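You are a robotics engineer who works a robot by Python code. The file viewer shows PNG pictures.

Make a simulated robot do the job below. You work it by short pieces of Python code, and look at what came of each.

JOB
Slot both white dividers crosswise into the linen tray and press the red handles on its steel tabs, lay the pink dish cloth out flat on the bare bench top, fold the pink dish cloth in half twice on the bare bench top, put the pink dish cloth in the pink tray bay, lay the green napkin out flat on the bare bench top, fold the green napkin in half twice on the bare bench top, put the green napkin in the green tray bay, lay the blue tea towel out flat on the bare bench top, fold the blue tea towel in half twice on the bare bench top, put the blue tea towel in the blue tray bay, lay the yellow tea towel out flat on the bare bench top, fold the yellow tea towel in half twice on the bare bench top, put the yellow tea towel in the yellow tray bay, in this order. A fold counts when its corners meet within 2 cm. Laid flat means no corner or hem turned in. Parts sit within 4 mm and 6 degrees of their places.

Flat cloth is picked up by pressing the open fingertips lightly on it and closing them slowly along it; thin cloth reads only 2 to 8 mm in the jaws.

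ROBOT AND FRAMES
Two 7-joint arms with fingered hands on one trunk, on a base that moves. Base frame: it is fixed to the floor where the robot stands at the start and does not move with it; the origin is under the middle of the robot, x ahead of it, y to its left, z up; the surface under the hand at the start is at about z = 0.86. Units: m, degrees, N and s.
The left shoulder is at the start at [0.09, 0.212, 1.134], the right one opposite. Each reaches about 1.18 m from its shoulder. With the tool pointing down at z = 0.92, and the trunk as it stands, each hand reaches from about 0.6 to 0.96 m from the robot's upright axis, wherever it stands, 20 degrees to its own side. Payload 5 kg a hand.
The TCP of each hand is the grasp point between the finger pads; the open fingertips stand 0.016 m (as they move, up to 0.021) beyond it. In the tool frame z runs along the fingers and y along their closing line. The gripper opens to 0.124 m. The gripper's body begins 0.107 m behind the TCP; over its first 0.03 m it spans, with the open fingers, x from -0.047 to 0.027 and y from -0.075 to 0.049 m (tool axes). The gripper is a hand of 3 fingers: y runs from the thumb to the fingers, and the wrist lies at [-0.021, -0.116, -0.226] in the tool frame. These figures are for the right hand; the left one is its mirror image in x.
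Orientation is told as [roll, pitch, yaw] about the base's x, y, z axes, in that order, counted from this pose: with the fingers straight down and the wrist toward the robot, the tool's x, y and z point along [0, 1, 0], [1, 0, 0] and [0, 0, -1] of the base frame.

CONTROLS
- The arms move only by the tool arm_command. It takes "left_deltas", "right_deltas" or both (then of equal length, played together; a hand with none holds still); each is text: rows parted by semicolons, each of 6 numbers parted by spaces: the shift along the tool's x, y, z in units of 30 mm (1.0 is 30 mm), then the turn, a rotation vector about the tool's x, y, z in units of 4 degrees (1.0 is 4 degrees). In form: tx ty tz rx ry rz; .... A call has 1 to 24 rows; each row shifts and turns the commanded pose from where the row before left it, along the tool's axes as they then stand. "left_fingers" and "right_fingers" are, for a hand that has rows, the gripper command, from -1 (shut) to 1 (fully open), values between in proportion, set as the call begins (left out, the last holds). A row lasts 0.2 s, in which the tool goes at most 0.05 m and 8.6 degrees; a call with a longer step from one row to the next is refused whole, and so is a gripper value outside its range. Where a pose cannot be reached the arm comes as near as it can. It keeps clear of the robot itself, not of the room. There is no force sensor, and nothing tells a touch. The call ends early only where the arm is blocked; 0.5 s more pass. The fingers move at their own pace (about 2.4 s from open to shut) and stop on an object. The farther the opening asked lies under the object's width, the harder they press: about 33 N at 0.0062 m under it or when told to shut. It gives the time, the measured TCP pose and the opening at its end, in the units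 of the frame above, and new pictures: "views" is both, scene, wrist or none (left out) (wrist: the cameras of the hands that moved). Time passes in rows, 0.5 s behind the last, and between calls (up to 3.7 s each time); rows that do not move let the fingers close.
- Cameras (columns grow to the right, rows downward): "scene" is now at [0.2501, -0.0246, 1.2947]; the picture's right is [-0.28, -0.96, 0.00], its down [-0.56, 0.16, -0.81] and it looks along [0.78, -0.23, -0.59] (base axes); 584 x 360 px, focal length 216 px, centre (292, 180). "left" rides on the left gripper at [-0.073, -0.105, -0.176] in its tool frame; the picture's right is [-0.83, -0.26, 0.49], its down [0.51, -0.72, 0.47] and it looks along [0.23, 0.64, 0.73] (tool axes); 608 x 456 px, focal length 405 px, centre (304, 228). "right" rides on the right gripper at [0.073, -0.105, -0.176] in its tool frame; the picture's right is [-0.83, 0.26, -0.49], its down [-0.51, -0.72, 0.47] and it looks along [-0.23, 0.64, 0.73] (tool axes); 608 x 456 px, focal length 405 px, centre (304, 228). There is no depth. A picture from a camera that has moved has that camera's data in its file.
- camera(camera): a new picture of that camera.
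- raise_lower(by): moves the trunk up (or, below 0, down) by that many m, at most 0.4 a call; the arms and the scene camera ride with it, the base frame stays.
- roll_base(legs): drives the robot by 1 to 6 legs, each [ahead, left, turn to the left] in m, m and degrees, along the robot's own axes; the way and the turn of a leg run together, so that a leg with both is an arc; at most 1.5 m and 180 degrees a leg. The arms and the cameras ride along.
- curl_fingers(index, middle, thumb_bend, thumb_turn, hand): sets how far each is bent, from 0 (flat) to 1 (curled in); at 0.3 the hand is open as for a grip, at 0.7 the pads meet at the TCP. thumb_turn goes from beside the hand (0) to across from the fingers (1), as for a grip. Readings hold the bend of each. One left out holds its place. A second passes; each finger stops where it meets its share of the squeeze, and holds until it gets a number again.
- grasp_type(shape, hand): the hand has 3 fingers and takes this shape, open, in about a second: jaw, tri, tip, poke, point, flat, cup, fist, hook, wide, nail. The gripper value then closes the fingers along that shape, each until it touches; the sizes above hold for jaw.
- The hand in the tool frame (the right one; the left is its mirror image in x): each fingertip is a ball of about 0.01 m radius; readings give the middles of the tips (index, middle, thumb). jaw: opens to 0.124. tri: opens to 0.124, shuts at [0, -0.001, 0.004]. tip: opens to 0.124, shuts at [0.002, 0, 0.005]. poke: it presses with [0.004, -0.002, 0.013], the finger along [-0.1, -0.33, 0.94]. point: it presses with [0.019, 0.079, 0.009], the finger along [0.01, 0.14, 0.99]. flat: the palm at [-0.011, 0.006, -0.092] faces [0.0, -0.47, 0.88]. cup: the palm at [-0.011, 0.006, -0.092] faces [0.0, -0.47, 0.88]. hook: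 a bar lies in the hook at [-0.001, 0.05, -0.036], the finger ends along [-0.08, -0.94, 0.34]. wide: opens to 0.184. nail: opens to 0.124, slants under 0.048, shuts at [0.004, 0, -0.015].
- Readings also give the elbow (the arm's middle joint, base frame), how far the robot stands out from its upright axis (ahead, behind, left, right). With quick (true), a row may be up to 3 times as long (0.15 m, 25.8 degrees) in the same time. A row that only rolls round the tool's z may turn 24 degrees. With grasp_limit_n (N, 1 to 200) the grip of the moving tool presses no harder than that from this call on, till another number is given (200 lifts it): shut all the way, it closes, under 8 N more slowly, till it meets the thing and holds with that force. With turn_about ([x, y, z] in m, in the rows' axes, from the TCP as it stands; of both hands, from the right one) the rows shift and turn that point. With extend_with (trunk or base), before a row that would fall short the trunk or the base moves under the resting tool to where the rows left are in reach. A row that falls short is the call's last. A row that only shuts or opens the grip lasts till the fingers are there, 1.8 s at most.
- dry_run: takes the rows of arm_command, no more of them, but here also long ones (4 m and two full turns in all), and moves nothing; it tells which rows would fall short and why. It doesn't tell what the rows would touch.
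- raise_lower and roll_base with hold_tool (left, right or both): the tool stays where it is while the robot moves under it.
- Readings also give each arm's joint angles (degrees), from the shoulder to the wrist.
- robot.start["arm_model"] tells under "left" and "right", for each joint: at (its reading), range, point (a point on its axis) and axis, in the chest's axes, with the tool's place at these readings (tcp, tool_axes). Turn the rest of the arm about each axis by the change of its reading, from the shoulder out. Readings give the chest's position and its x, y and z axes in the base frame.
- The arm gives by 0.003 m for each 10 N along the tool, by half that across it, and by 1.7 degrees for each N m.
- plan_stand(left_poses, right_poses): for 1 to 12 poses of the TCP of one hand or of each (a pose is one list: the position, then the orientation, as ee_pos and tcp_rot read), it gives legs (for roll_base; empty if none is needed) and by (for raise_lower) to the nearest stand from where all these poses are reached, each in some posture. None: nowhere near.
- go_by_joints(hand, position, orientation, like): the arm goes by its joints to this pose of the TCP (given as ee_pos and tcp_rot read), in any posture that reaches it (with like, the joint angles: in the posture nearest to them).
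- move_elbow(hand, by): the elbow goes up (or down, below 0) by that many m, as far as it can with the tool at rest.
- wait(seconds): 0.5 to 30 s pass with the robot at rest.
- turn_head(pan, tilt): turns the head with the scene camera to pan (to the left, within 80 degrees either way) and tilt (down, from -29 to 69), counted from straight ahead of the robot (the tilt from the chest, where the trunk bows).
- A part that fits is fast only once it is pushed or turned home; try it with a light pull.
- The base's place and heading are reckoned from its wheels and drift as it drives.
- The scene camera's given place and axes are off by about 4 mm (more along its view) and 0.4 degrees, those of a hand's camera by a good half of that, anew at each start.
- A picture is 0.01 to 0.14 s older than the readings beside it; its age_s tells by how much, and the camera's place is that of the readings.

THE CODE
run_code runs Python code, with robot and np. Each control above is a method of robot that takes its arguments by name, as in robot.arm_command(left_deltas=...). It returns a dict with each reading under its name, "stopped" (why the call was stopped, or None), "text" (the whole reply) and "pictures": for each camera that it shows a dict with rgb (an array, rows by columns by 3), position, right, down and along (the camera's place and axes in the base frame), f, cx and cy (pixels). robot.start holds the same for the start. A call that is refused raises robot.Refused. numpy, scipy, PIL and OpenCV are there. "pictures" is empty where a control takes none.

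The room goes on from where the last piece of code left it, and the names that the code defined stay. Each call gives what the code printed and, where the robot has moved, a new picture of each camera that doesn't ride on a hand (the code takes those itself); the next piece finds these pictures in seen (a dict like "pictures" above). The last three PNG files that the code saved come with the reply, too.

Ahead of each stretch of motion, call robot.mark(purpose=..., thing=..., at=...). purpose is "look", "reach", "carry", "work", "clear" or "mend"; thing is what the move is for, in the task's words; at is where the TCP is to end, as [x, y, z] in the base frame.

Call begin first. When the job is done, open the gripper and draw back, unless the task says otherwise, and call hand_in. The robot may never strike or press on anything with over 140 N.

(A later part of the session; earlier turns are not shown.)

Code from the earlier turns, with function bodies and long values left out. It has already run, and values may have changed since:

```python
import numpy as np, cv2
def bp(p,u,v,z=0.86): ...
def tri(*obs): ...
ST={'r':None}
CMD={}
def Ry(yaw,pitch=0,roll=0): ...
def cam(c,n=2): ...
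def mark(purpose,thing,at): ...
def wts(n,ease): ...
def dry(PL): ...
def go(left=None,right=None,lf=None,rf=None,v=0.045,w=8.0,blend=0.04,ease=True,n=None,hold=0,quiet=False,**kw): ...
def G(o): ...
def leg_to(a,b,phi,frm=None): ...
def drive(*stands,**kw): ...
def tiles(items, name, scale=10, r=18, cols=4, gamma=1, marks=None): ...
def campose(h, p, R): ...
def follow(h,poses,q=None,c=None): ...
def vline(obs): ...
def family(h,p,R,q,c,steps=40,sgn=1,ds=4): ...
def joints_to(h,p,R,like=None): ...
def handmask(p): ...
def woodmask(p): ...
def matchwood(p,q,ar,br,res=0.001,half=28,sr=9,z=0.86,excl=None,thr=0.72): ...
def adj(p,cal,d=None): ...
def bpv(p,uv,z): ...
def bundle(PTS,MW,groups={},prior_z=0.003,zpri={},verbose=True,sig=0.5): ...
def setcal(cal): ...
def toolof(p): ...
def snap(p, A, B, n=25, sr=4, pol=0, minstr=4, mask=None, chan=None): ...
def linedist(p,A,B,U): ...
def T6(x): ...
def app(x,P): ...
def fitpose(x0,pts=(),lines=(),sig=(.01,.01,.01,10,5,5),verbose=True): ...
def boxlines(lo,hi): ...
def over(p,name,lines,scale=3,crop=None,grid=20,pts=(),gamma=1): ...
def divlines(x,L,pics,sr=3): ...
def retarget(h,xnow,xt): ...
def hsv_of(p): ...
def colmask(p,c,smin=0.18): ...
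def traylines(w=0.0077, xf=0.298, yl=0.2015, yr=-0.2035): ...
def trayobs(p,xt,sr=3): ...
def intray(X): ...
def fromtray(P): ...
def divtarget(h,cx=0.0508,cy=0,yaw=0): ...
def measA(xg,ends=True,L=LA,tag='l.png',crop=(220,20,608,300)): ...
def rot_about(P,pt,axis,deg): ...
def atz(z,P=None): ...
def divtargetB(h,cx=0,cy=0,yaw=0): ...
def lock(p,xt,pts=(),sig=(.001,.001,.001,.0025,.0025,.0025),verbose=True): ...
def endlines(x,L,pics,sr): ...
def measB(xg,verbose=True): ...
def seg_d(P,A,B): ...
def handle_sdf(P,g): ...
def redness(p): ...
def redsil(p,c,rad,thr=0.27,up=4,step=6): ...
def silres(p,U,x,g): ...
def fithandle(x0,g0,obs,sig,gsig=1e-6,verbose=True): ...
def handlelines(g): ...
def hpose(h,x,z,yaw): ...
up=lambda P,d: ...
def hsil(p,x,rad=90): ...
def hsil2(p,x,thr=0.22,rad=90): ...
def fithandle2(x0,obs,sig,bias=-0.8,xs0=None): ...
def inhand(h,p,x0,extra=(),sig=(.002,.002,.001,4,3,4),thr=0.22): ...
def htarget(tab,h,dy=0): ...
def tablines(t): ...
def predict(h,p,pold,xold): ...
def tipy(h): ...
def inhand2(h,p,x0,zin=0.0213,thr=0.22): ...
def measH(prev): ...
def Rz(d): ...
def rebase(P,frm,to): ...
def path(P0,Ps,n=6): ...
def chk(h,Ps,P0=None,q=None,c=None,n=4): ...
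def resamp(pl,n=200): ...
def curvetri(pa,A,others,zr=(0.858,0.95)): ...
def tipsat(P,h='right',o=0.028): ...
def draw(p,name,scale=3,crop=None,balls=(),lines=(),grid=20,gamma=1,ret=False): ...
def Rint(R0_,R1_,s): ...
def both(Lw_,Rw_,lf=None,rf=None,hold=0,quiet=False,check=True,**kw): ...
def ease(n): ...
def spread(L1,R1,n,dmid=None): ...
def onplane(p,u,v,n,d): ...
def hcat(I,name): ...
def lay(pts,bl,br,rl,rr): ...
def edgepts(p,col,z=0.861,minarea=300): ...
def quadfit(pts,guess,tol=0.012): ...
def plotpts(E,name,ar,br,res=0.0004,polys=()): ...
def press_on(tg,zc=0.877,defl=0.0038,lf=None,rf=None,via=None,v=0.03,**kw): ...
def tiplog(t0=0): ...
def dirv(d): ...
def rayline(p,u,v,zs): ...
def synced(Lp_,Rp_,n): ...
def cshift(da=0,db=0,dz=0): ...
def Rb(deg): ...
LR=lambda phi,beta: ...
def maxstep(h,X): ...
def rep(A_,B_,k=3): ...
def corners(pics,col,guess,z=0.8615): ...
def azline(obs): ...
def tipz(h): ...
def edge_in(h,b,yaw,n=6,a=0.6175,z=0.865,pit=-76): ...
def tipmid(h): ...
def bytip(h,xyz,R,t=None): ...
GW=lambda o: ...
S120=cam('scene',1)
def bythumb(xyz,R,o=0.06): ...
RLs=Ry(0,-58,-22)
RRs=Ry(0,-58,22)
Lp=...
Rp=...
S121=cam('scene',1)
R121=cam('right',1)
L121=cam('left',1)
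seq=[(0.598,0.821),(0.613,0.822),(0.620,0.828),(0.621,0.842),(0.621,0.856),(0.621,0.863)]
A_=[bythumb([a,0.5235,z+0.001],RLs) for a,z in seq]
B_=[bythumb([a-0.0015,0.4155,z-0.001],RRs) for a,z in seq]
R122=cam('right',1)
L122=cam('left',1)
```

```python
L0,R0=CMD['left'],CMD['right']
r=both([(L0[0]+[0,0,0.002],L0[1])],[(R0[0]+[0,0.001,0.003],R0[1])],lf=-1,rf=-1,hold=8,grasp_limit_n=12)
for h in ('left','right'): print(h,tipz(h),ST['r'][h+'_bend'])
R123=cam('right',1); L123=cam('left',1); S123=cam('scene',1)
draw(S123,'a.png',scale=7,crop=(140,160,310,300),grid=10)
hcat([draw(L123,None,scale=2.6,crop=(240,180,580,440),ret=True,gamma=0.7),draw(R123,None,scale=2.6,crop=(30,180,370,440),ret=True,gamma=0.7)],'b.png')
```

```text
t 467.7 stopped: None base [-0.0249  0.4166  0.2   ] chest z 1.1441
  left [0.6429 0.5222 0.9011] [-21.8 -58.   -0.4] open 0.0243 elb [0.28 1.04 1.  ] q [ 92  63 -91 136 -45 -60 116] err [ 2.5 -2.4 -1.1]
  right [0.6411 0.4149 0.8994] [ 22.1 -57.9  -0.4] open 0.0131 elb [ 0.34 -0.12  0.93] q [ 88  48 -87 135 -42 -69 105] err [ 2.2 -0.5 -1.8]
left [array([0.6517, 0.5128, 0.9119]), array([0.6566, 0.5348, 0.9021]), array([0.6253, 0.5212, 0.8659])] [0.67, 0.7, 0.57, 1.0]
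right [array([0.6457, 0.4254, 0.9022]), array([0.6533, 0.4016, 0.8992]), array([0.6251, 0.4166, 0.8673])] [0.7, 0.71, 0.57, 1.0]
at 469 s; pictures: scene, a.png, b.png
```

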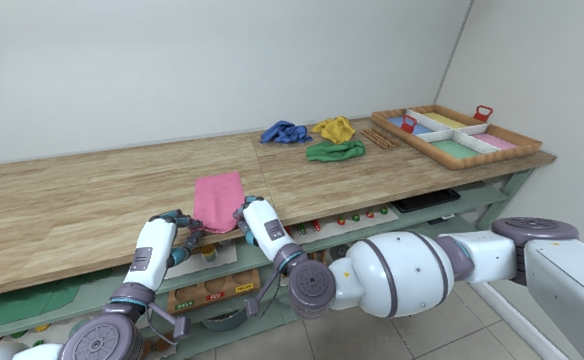

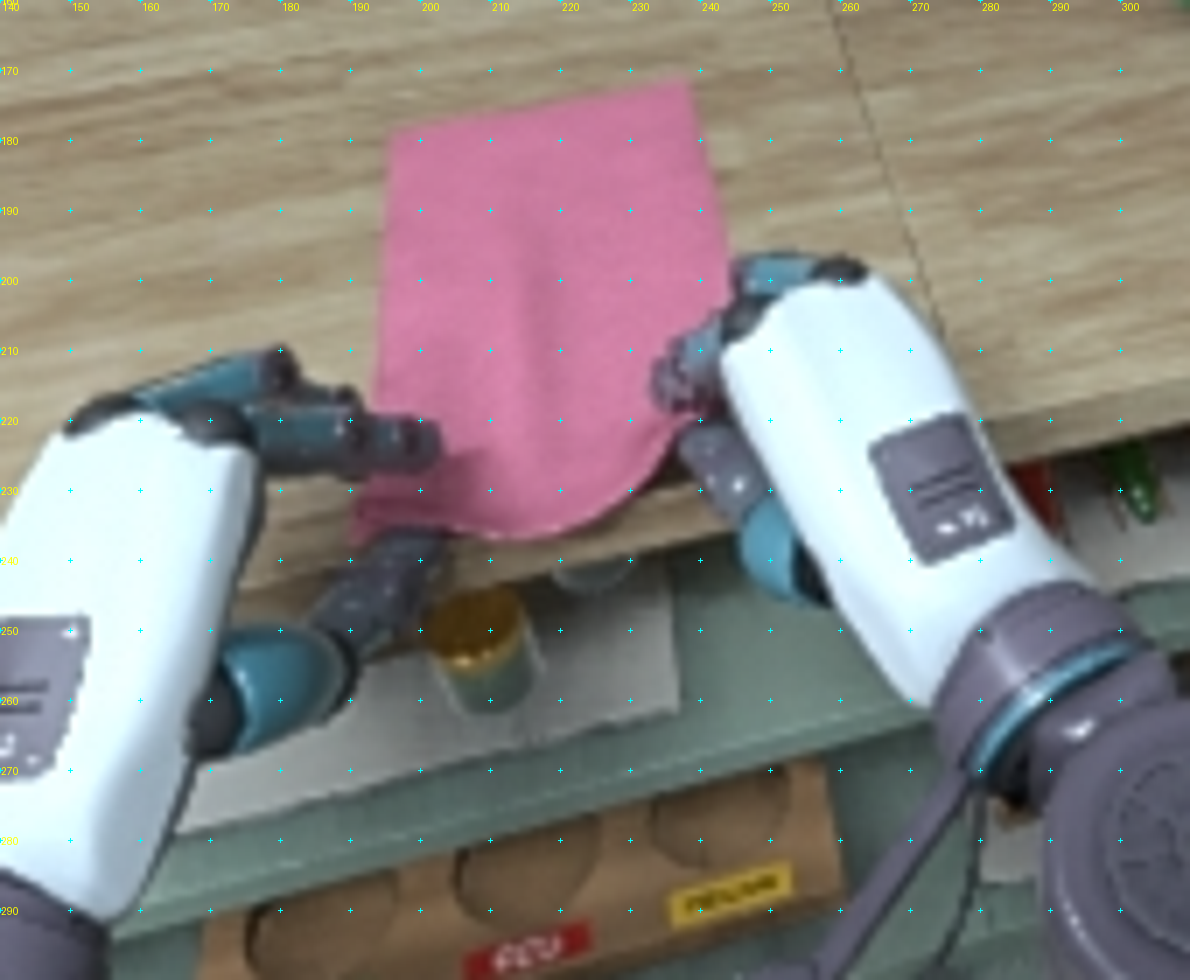

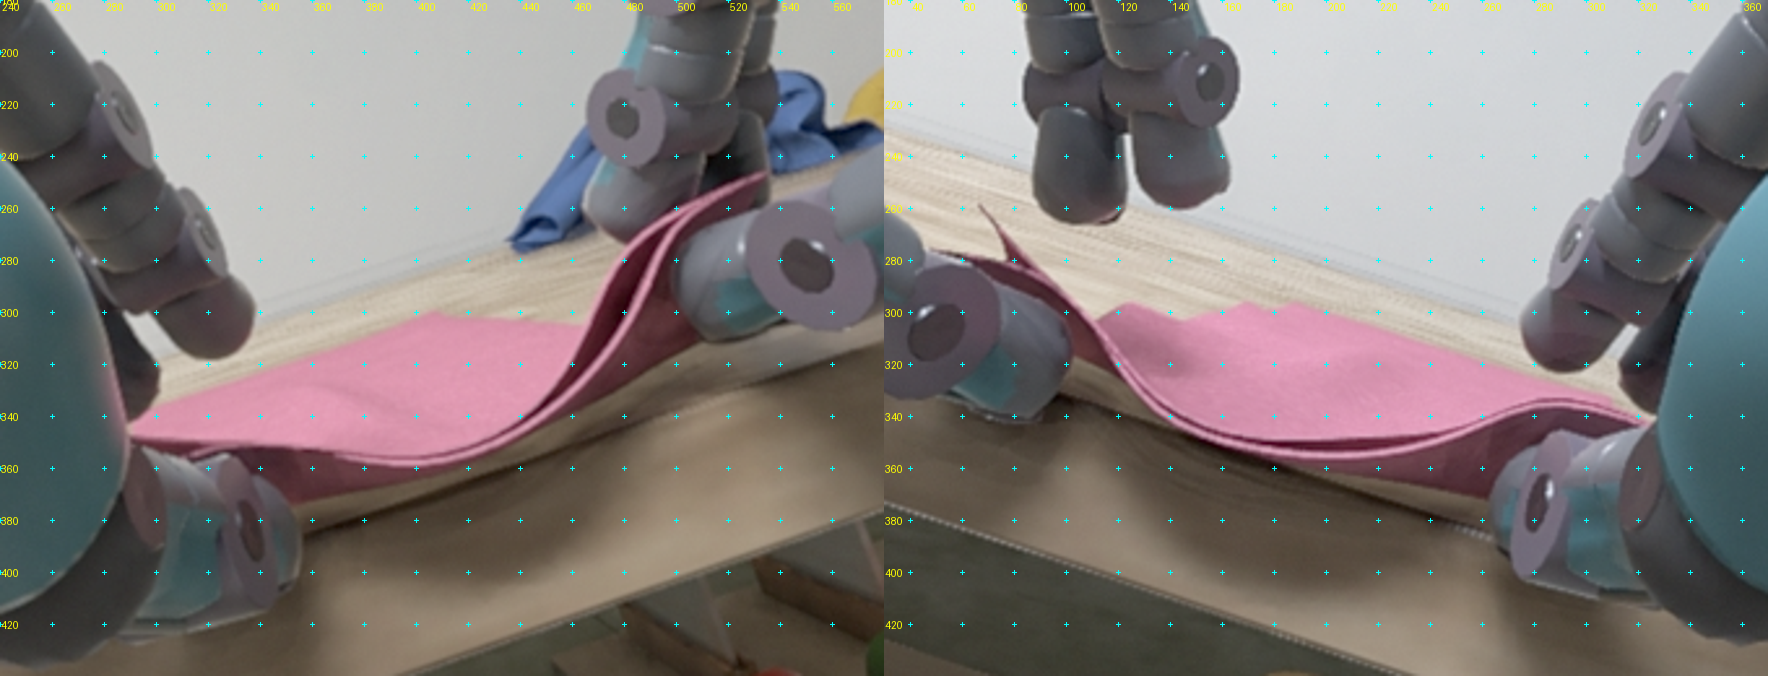

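```python
L0,R0=CMD['left'],CMD['right']
r=both([(L0[0]+[-0.003,0,0.007],L0[1])],[(R0[0]+[-0.003,0,0.006],R0[1])],lf=-1,rf=-1,hold=5,grasp_limit_n=13)
for h in ('left','right'): print(h,tipz(h),ST['r'][h+'_bend'])
R124=cam('right',1); L124=cam('left',1); S124=cam('scene',1)
draw(S124,'a.png',scale=7,crop=(140,160,310,300),grid=10)
hcat([draw(L124,None,scale=2.6,crop=(240,180,580,440),ret=True,gamma=0.7),draw(R124,None,scale=2.6,crop=(30,180,370,440),ret=True,gamma=0.7)],'b.png')
```

```text
t 473.1 stopped: None base [-0.0248  0.4166  0.2   ] chest z 1.1441
  left [0.6379 0.5232 0.9093] [-21.8 -58.   -0.4] open 0.0011 elb [0.27 1.04 1.  ] q [ 92  63 -91 137 -44 -60 116] err [ 0.5 -1.4  0.1]
  right [0.6378 0.4143 0.9066] [ 22.  -57.9  -0.4] open 0.0 elb [ 0.34 -0.13  0.93] q [ 88  49 -87 136 -41 -69 104] err [ 1.9 -1.1 -0.6]
left [array([0.6373, 0.5148, 0.9085]), array([0.6443, 0.5364, 0.9039]), array([0.6289, 0.5216, 0.8916])] [0.71, 0.72, 0.62, 1.0]
right [array([0.6415, 0.4239, 0.9083]), array([0.6496, 0.4011, 0.9033]), array([0.6327, 0.4157, 0.8907])] [0.7, 0.71, 0.69, 1.0]
at 473 s; pictures: scene, a.png, b.png
```

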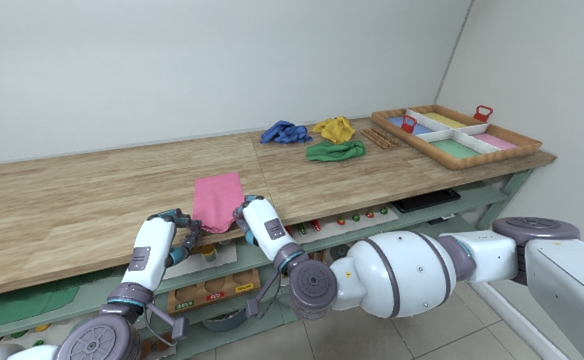

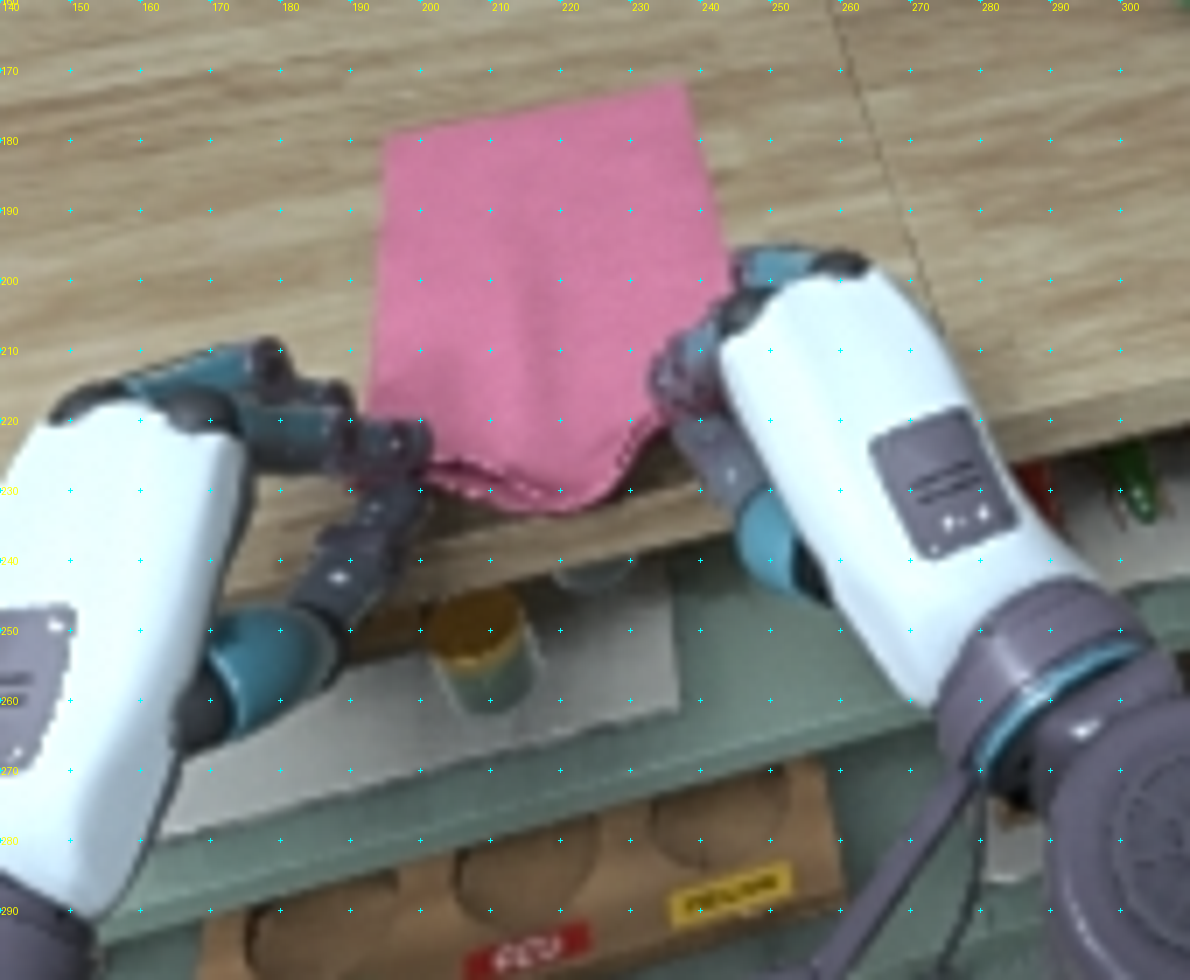

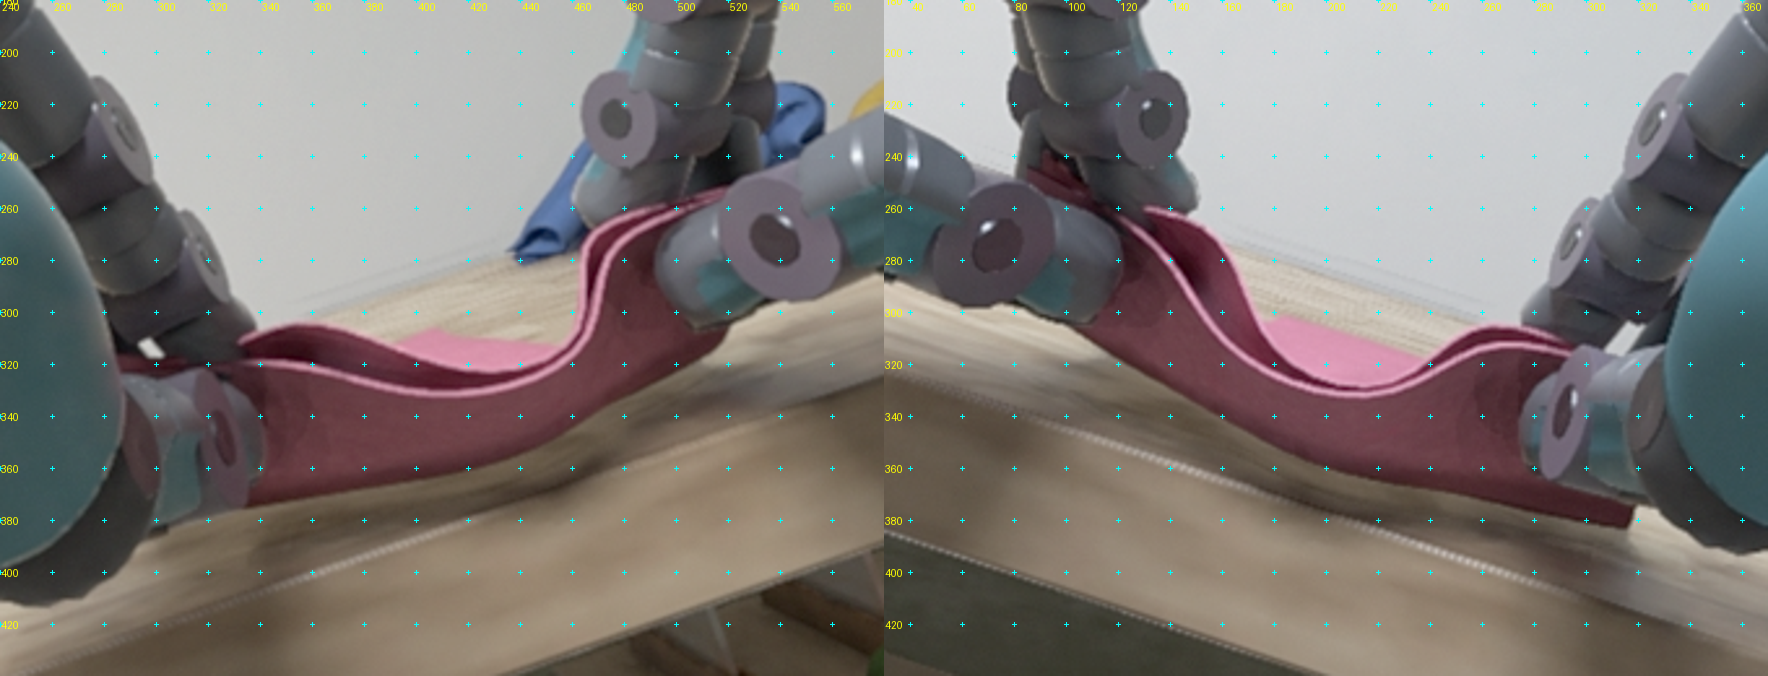

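```python
mark('work','pink dish cloth',[0.876,0.414,0.898])
pts=[(0.675,0.938),(0.755,0.968),(0.822,0.942),(0.868,0.904)]
pit=[-42,-14,10,24]; fr=[0.75,1,1,1]
Lp=[(np.array([a,0.5246+0.0125*f,z]),Ry(0,p,-22)) for (a,z),p,f in zip(pts,pit,fr)]
Rp=[(np.array([a+0.002*f,0.4154+0.0*f,z]),Ry(0,p,22)) for (a,z),p,f in zip(pts,pit,fr)]
A_,B_=synced(Lp,Rp,16); rep(A_,B_)
r=both(A_,B_)
S125=cam('scene',1); R125=cam('right',1); L125=cam('left',1)
draw(S125,'a.png',scale=8,crop=(150,120,300,240),grid=10)
hcat([draw(L125,None,scale=1.4,ret=True,gamma=0.8),draw(R125,None,scale=1.4,ret=True,gamma=0.8)],'b.png')
E={'S':edgepts(S125,'pink',0.864),'L':edgepts(L125,'pink',0.864),'R':edgepts(R125,'pink',0.864)}
plotpts(E,'c.png',(0.70,1.0),(0.33,0.62),res=0.0005)
```

```text
left step (np.float64(0.021), np.float64(7.0)) [[94, 64, -90, 138, -38, -59, 114], [106, 65, -88, 136, -7, -55, 105], [121, 60, -90, 126, 33, -51, 90], [128, 52, -93, 107, 68, -53, 71], [128, 43, -93, 87, 89, -60, 56], [126, 36, -93, 74, 97, -66, 48], [126, 36, -93, 74, 97, -66, 48]] e 0.0
right step (np.float64(0.021), np.float64(7.0)) [[90, 49, -85, 136, -34, -69, 103], [99, 48, -81, 134, -6, -68, 98], [110, 45, -78, 124, 29, -66, 90], [117, 39, -78, 105, 58, -66, 76], [117, 32, -78, 86, 76, -70, 64], [117, 26, -78, 72, 83, -74, 56], [117, 26, -78, 72, 83, -74, 56]] e 0.0
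t 477.1 stopped: None base [-0.0248  0.4165  0.2   ] chest z 1.1442
  left [0.8689 0.5363 0.9003] [-22.   23.8  -0.3] open 0.0011 elb [0.47 0.88 1.14] q [125  36 -92  74  97 -66  48] err [ 0.9 -0.8 -3.7]
  right [0.8711 0.4139 0.906 ] [21.8 23.9 -0.1] open 0.0 elb [0.51 0.02 1.09] q [117  26 -78  72  83 -74  56] err [ 1.1 -1.5  2. ]
at 478 s; pictures: scene, a.png, b.png, c.png
```

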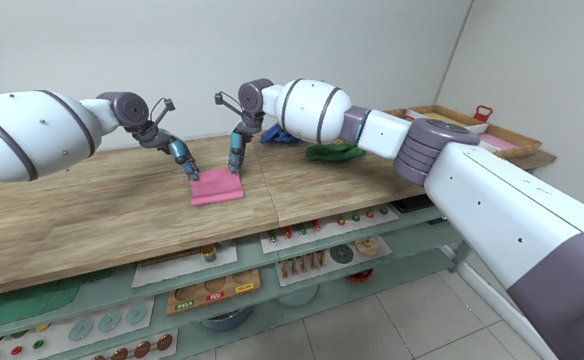

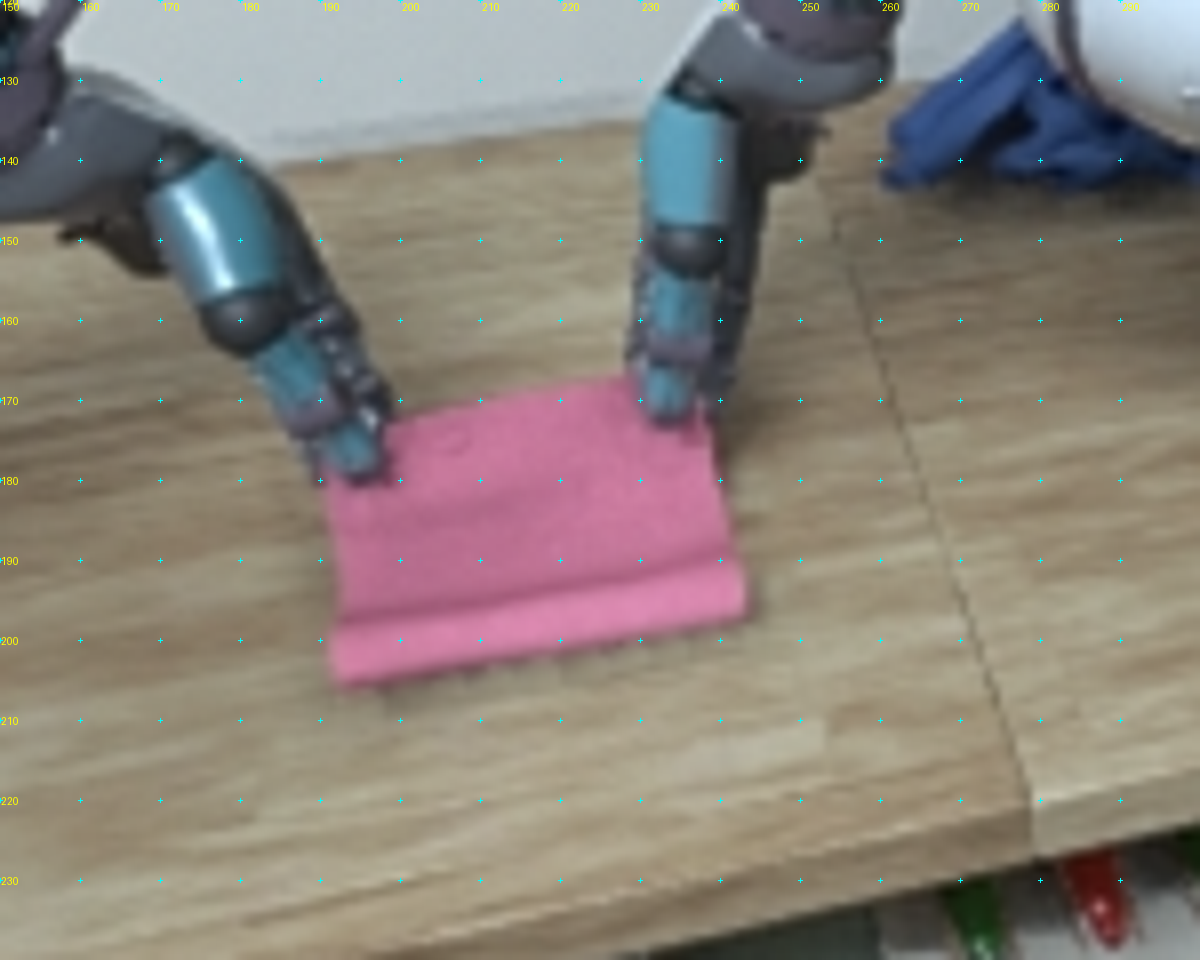

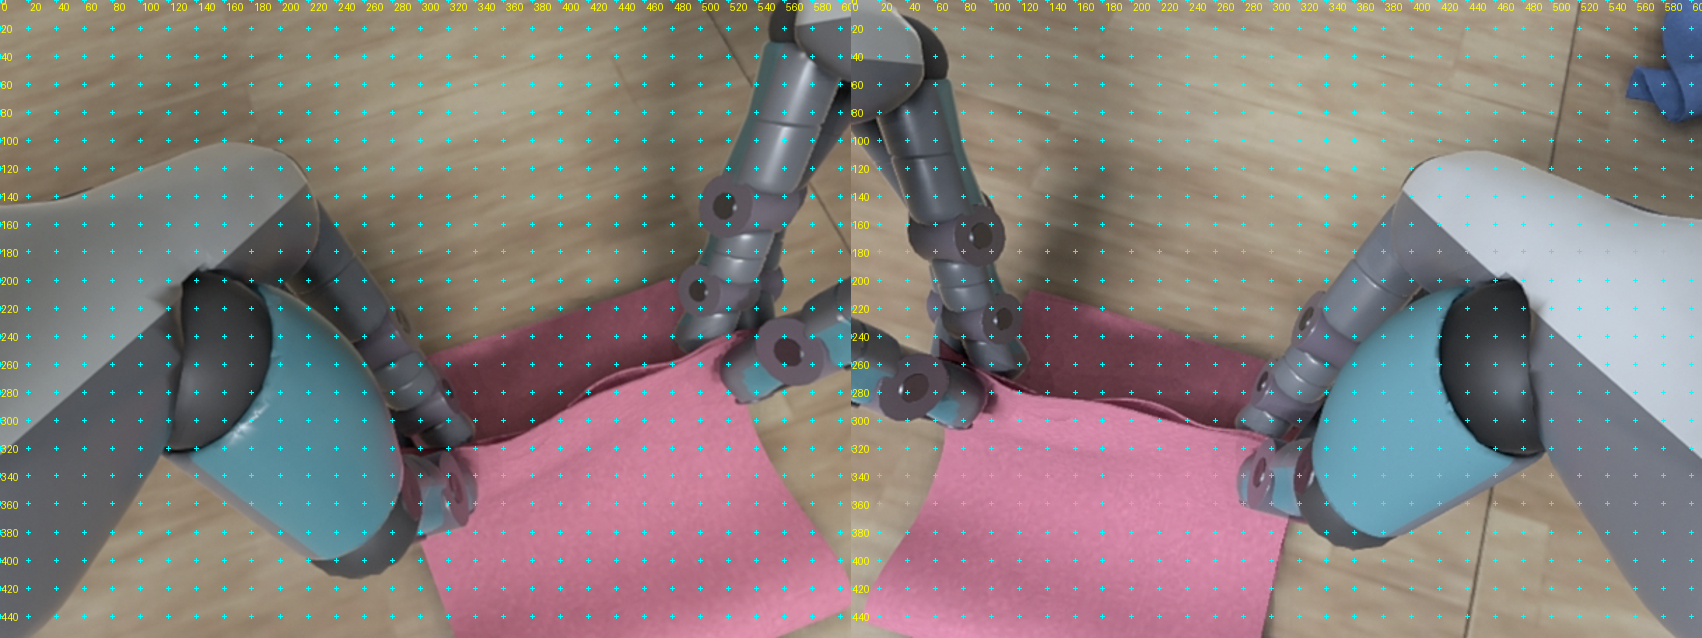

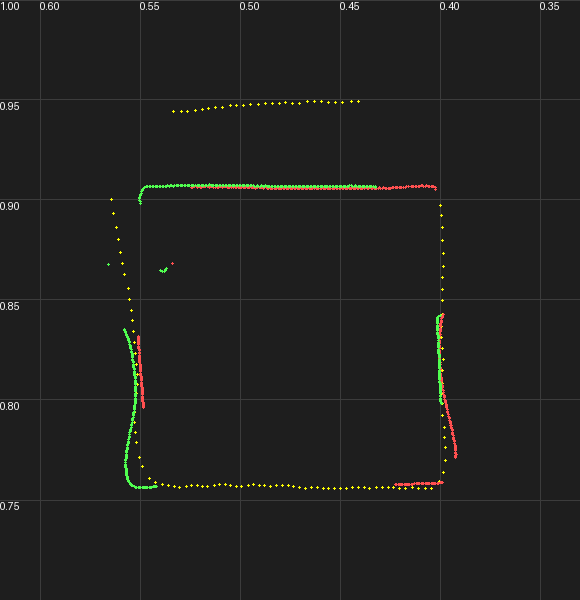

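```python
Sl=[(191,182),(192,190),(192.7,196),(191.5,199),(191,203),(192,205.5)]
P_=curvetri(R125,[(67,310),(63,340),(55,362),(38,388),(22,410),(18,428),(25,448)],[(S125,Sl)],zr=(0.86,0.93))
print('hem mid');curvetri(L125,[(370,312),(400,296),(440,275),(480,258)],[(R125,[(120,276),(150,285),(200,288),(240,300),(280,310)])],zr=(0.88,0.94))
print('right side');curvetri(L125,[(537,295),(548,330),(570,365),(595,400)],[(R125,[(310,372),(305,400),(300,430),(296,455)]),(S125,[(238.5,176),(240,184),(241.5,189),(243,192),(243,197)])],zr=(0.86,0.93))
hcat([draw(R125,None,scale=4,crop=(0,240,160,456),ret=True,gamma=0.8),draw(L125,None,scale=4,crop=(450,220,608,456),ret=True,gamma=0.8)],'a.png')
```

```text
(67, 310) [0.834 0.551 0.874] 0.1
(63, 340) [0.817 0.55  0.865] 0.2
(55, 362) [0.804 0.548 0.867] 0.5
(38, 388) [0.79  0.548 0.872] 0.0
(22, 410) [0.783 0.541 0.891] 0.1
(18, 428) [0.768 0.55  0.871] 0.1
(25, 448) [0.758 0.544 0.866] 4.8
hem mid
(370, 312) [0.858 0.507 0.925] 2.3
(400, 296) [0.861 0.491 0.923] 0.1
(440, 275) [0.863 0.474 0.936] 0.0
(480, 258) [0.866 0.449 0.925] 0.5
right side
(537, 295) [0.84  0.403 0.873] 0.8
(548, 330) [0.819 0.401 0.863] 0.8
(570, 365) [0.797 0.399 0.864] 1.5
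(595, 400) [0.781 0.403 0.879] 26.7
at 478 s; pictures: a.png
```

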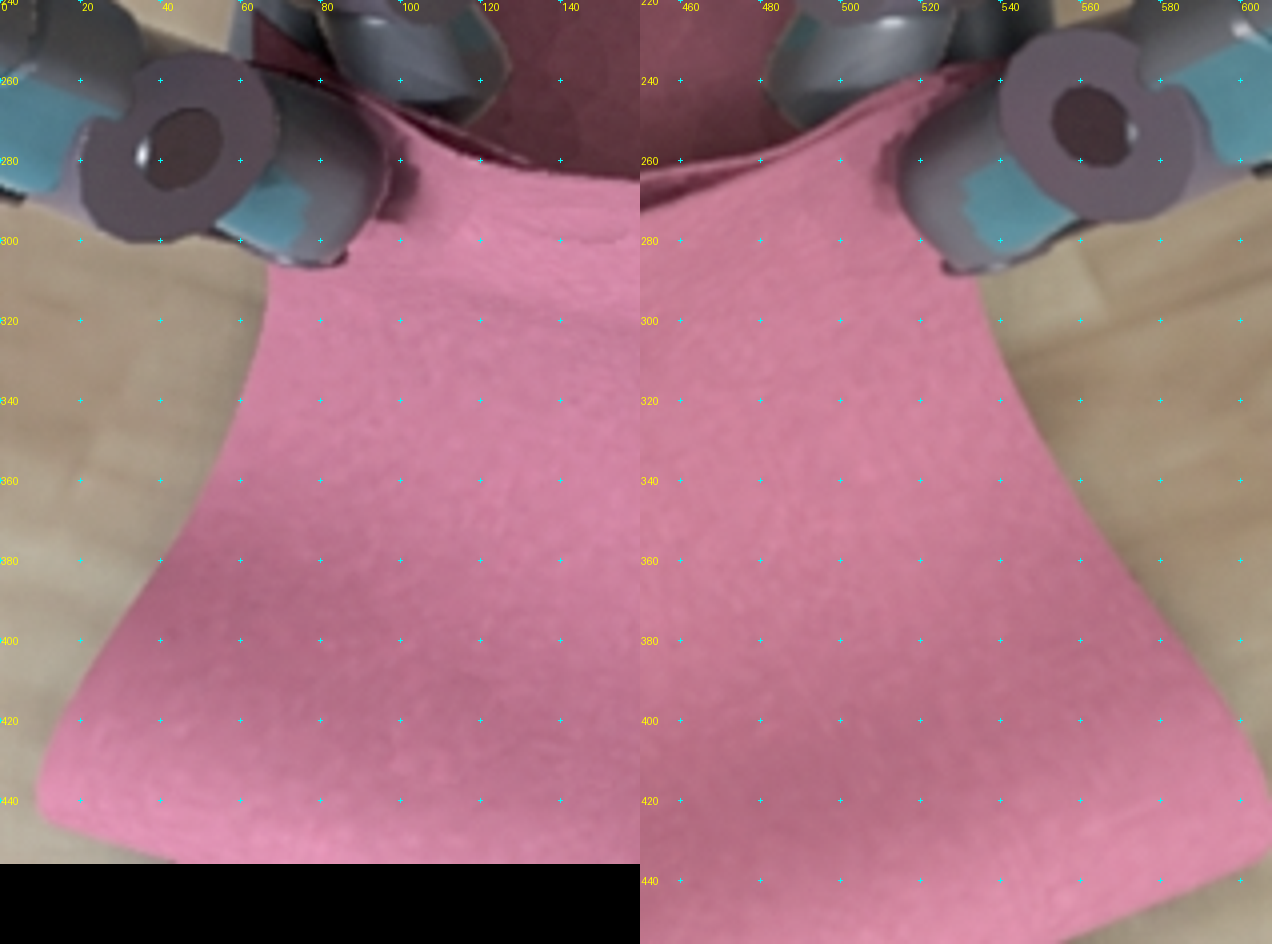

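```python
mark('work','pink dish cloth',[0.88,0.4154,0.90])
go(left=[(np.array([0.880,0.5365,0.902]),Ry(0,26,-22))],right=[(np.array([0.881,0.4160,0.899]),Ry(0,26,22))],n=2,quiet=True)
mark('clear','pink dish cloth',[0.88,0.39,0.96])
L0,R0=CMD['left'],CMD['right']
seq=[((0,0,0),26),((0,0,0),24),((0,0,0),21),((0,0,0.001),18),((0,0,0.002),16),((0.002,0.001,0.005),14),((0.004,0.006,0.016),12),((0.004,0.016,0.034),9),((0.0,0.028,0.056),6)]
both([(L0[0]+np.array(d),Ry(0,p,-22)) for d,p in seq],[(R0[0]+np.array(d)*[1,-1,1],Ry(0,p,22)) for d,p in seq],lf=GW(0.085),rf=G(0.085))
S126=cam('scene',1); R126=cam('right',1); L126=cam('left',1)
draw(S126,'a.png',scale=8,crop=(150,120,300,240),grid=10)
hcat([draw(L126,None,scale=1.4,ret=True,gamma=0.8),draw(R126,None,scale=1.4,ret=True,gamma=0.8)],'b.png')
```

```text
t 482.8 stopped: None base [-0.0248  0.4166  0.2   ] chest z 1.1431
  left [0.8798 0.5625 0.9578] [-21.9   6.   -0.3] open 0.0859 elb [0.44 0.94 1.16] q [128  44 -92  86  84 -55  53] err [-0.2 -2.  -0.2]
  right [0.8816 0.3876 0.957 ] [22.1  5.9 -0.1] open 0.0857 elb [ 0.48 -0.03  1.1 ] q [118  34 -77  86  71 -65  61] err [ 0.6 -0.4  2. ]
at 483 s; pictures: scene, a.png, b.png
```

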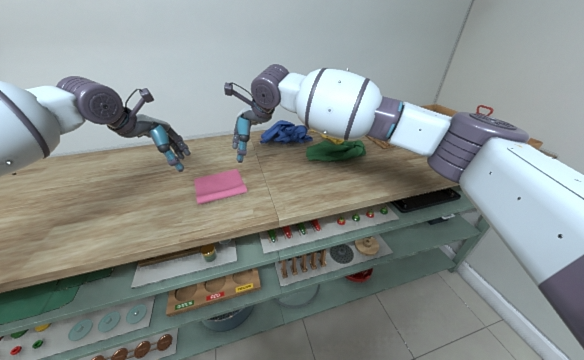

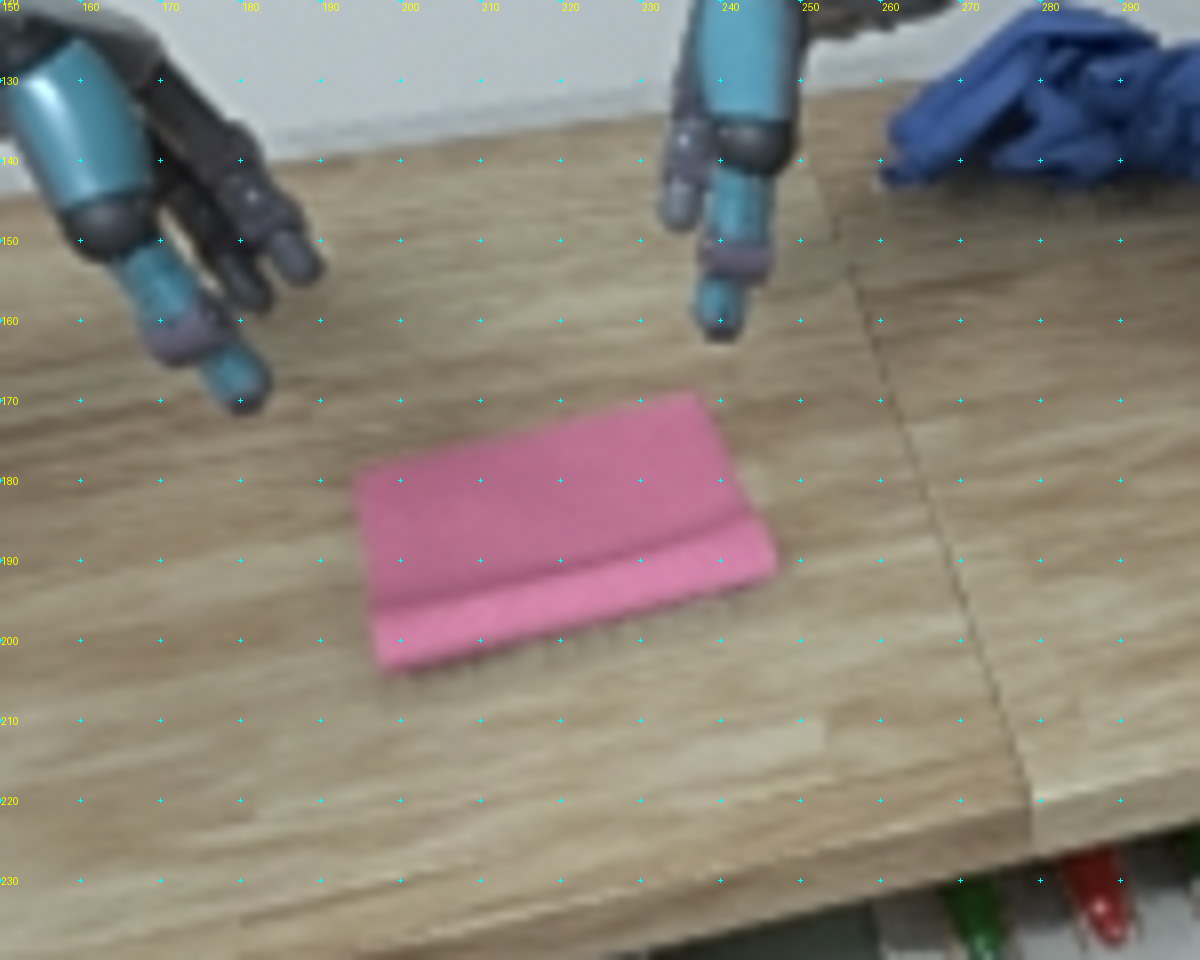

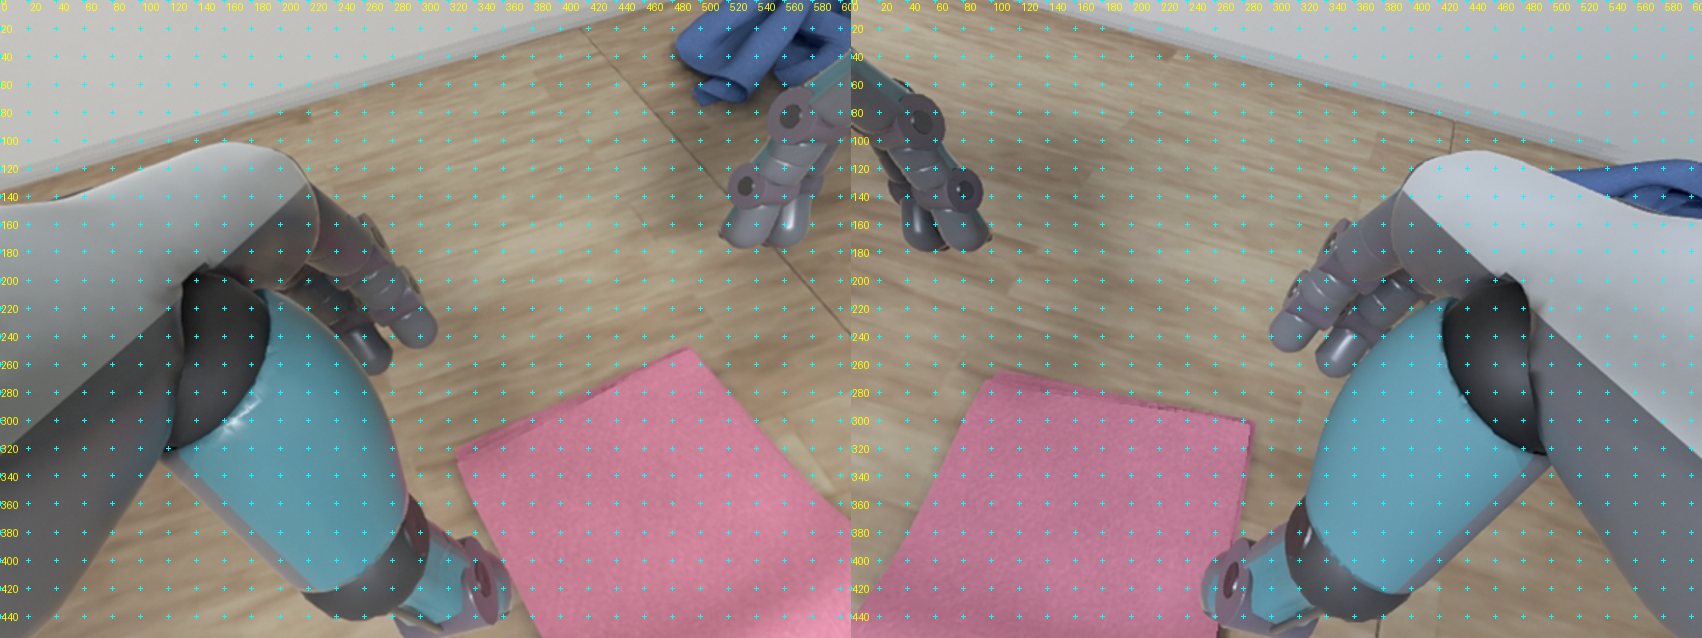

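```python
hcat([draw(L126,None,scale=8,crop=(310,290,400,360),ret=True,gamma=0.8,grid=10),draw(R126,None,scale=8,crop=(80,250,170,320),ret=True,gamma=0.8,grid=10)],'a.png')
Q3=corners([S126,L126,R126],'pink',[(0.765,0.535),(0.78,0.387),(0.912,0.40),(0.90,0.55)],z=0.864)
print(np.round(bp(L126,326,321,0.862),4),np.round(bp(L126,326,330,0.867),4),np.round(bp(R126,105,265,0.862),4),np.round(bp(R126,93,273,0.867),4))
```

```text
[[0.7595, 0.5341], [0.7764, 0.383], [0.9237, 0.4031], [0.9076, 0.551]] [np.int64(45), np.int64(223), np.int64(361), np.int64(293)] sides [0.152 0.149 0.149 0.149]
[0.9087 0.5472 0.862 ] [0.9003 0.5495 0.867 ] [0.9077 0.5482 0.862 ] [0.897  0.5501 0.867 ]
at 483 s; pictures: a.png
```

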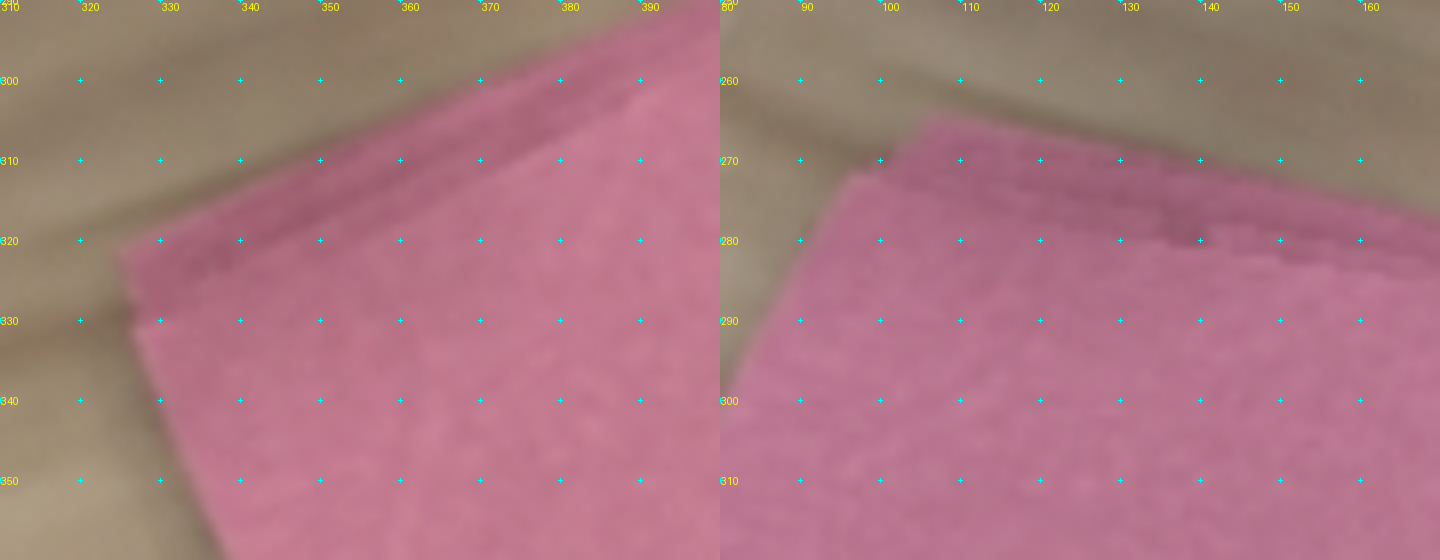

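```python
ctr=Q3.mean(0); ang=np.degrees(np.arctan2(*(Q3[2]-Q3[1]+Q3[3]-Q3[0])[::-1])); print(ctr,ang)
mark('reach','pink dish cloth',[0.85,0.468,0.877])
Rl=Ry(ang,-0.8,0); tgt=ctr+dirv(ang)*0.009
P0=CMD['left']; T1=np.r_[tgt,0.890]
Rp=[(np.array([0.76,0.30,0.97]),Ry(5,-15,12)),(np.array([0.635,0.25,0.92]),Ry(10,-48,0))]
_,B_=synced(None,Rp,11)
A_=[(P0[0]*(1-s)+T1*s+[0,0,0.015*np.sin(np.pi*s)],Rint(P0[1],Rl,s)) for s in np.r_[0,0,ease(9)]]
rep(A_,B_)
r=both(A_,B_,lf=GW(0.055),rf=G(0.06))
print(tipz('left'))
S127=cam('scene',1); L127=cam('left',1)
hcat([draw(S127,None,scale=5,crop=(150,120,300,250),grid=10,ret=True),draw(L127,None,scale=1.4,ret=True,gamma=0.8)],'a.png')
```

```text
[0.8418 0.4678] 7.150576299794156
left step (np.float64(0.018), np.float64(3.3)) [[128, 44, -92, 86, 84, -55, 53], [130, 42, -94, 88, 79, -57, 58], [132, 38, -98, 92, 68, -63, 69], [132, 32, -102, 94, 60, -69, 77], [131, 31, -103, 94, 59, -70, 79]] e 0.0
right step (np.float64(0.032), np.float64(7.9)) [[118, 36, -77, 90, 69, -64, 62], [118, 47, -78, 108, 56, -63, 67], [112, 60, -80, 129, 29, -61, 78], [98, 68, -83, 141, -11, -63, 90], [94, 69, -84, 143, -20, -64, 93]] e 0.0001
t 486.2 stopped: None base [-0.0249  0.4166  0.2   ] chest z 1.144
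  left [0.8508 0.4675 0.8887] [-0.1 -1.   7. ] open 0.0548 elb [0.49 0.84 1.18] q [ 132   30 -103   94   58  -70   79] err [ 0.1 -1.4 -1.3]
  right [0.6367 0.2488 0.9187] [  0.2 -47.9   9.8] open 0.0597 elb [ 0.24 -0.22  1.03] q [ 94  69 -84 143 -20 -64  93] err [ 1.7 -1.2 -1.3]
[array([0.889 , 0.4637, 0.8848]), array([0.8852, 0.4877, 0.8846]), array([0.8124, 0.4625, 0.8836])]
at 486 s; pictures: scene, a.png
```

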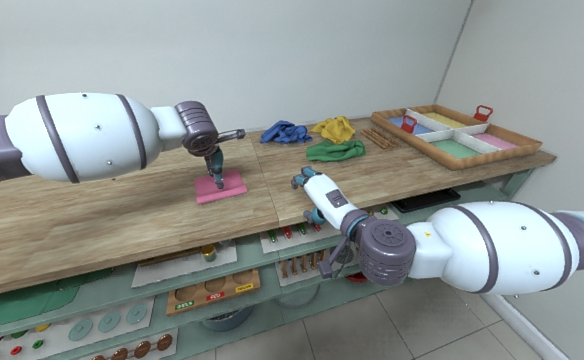

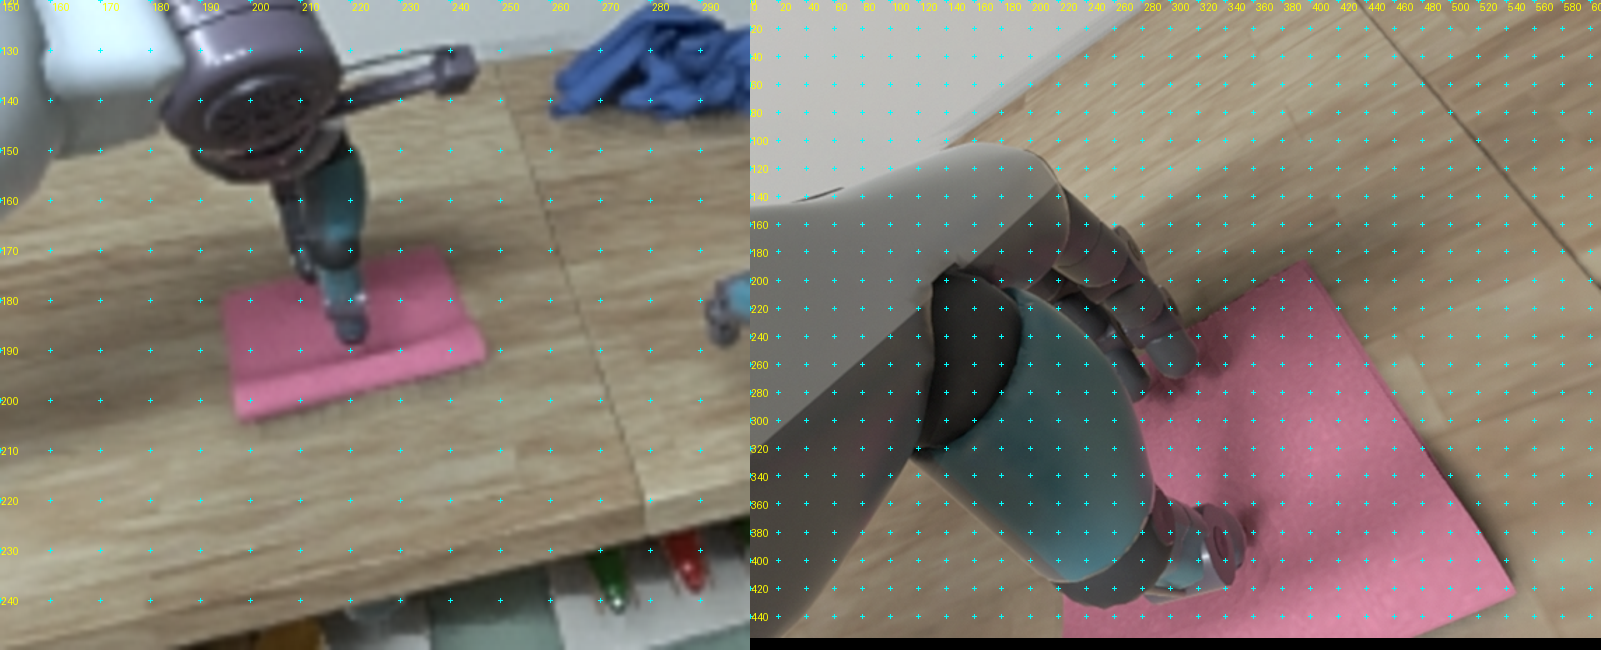

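```python
mark('work','pink dish cloth',[0.688,0.44,0.876])
P0=CMD['left']; zp=0.8755; T1=np.array([0.688,0.44,zp]); R1=Ry(0,-0.8,0)
A_=[(np.r_[P0[0][:2],0.881],P0[1]),(np.r_[P0[0][:2],zp],P0[1])]+[(np.r_[P0[0][:2],zp]*(1-s)+T1*s,Rint(P0[1],R1,s)) for s in ease(9)]
rep(A_,None)
r=both(A_,None); print(tipz('left'))
S128=cam('scene',1); L128=cam('left',1); R128=cam('right',1)
draw(S128,'a.png',scale=7,crop=(160,150,330,280),grid=10)
hcat([draw(L128,None,scale=1.4,ret=True,gamma=0.8),draw(R128,None,scale=1.4,ret=True,gamma=0.8)],'b.png')
```

```text
left step (np.float64(0.023), np.float64(1.0)) [[131, 30, -103, 94, 58, -69, 80], [131, 32, -104, 98, 57, -70, 82], [132, 34, -104, 109, 55, -73, 86], [132, 36, -104, 117, 53, -75, 90], [132, 36, -104, 119, 53, -76, 91]] e 0.0001
t 488.7 stopped: None base [-0.0248  0.4166  0.2   ] chest z 1.1499
  left [0.6904 0.4383 0.877 ] [-0.2 -0.6 -0. ] open 0.0553 elb [0.47 0.88 1.18] q [ 131   36 -104  118   53  -76   90] err [ 2.4 -1.7  1.5]
  right [0.6361 0.2489 0.9189] [  0.2 -47.9   9.9] open 0.0597 elb [ 0.25 -0.23  1.04] q [ 93  69 -84 142 -21 -63  94] err [ 1.1 -1.1 -1.1]
[array([0.7278, 0.4298, 0.8728]), array([0.7269, 0.4541, 0.8726]), array([0.6527, 0.4385, 0.8717])]
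at 489 s; pictures: scene, a.png, b.png
```

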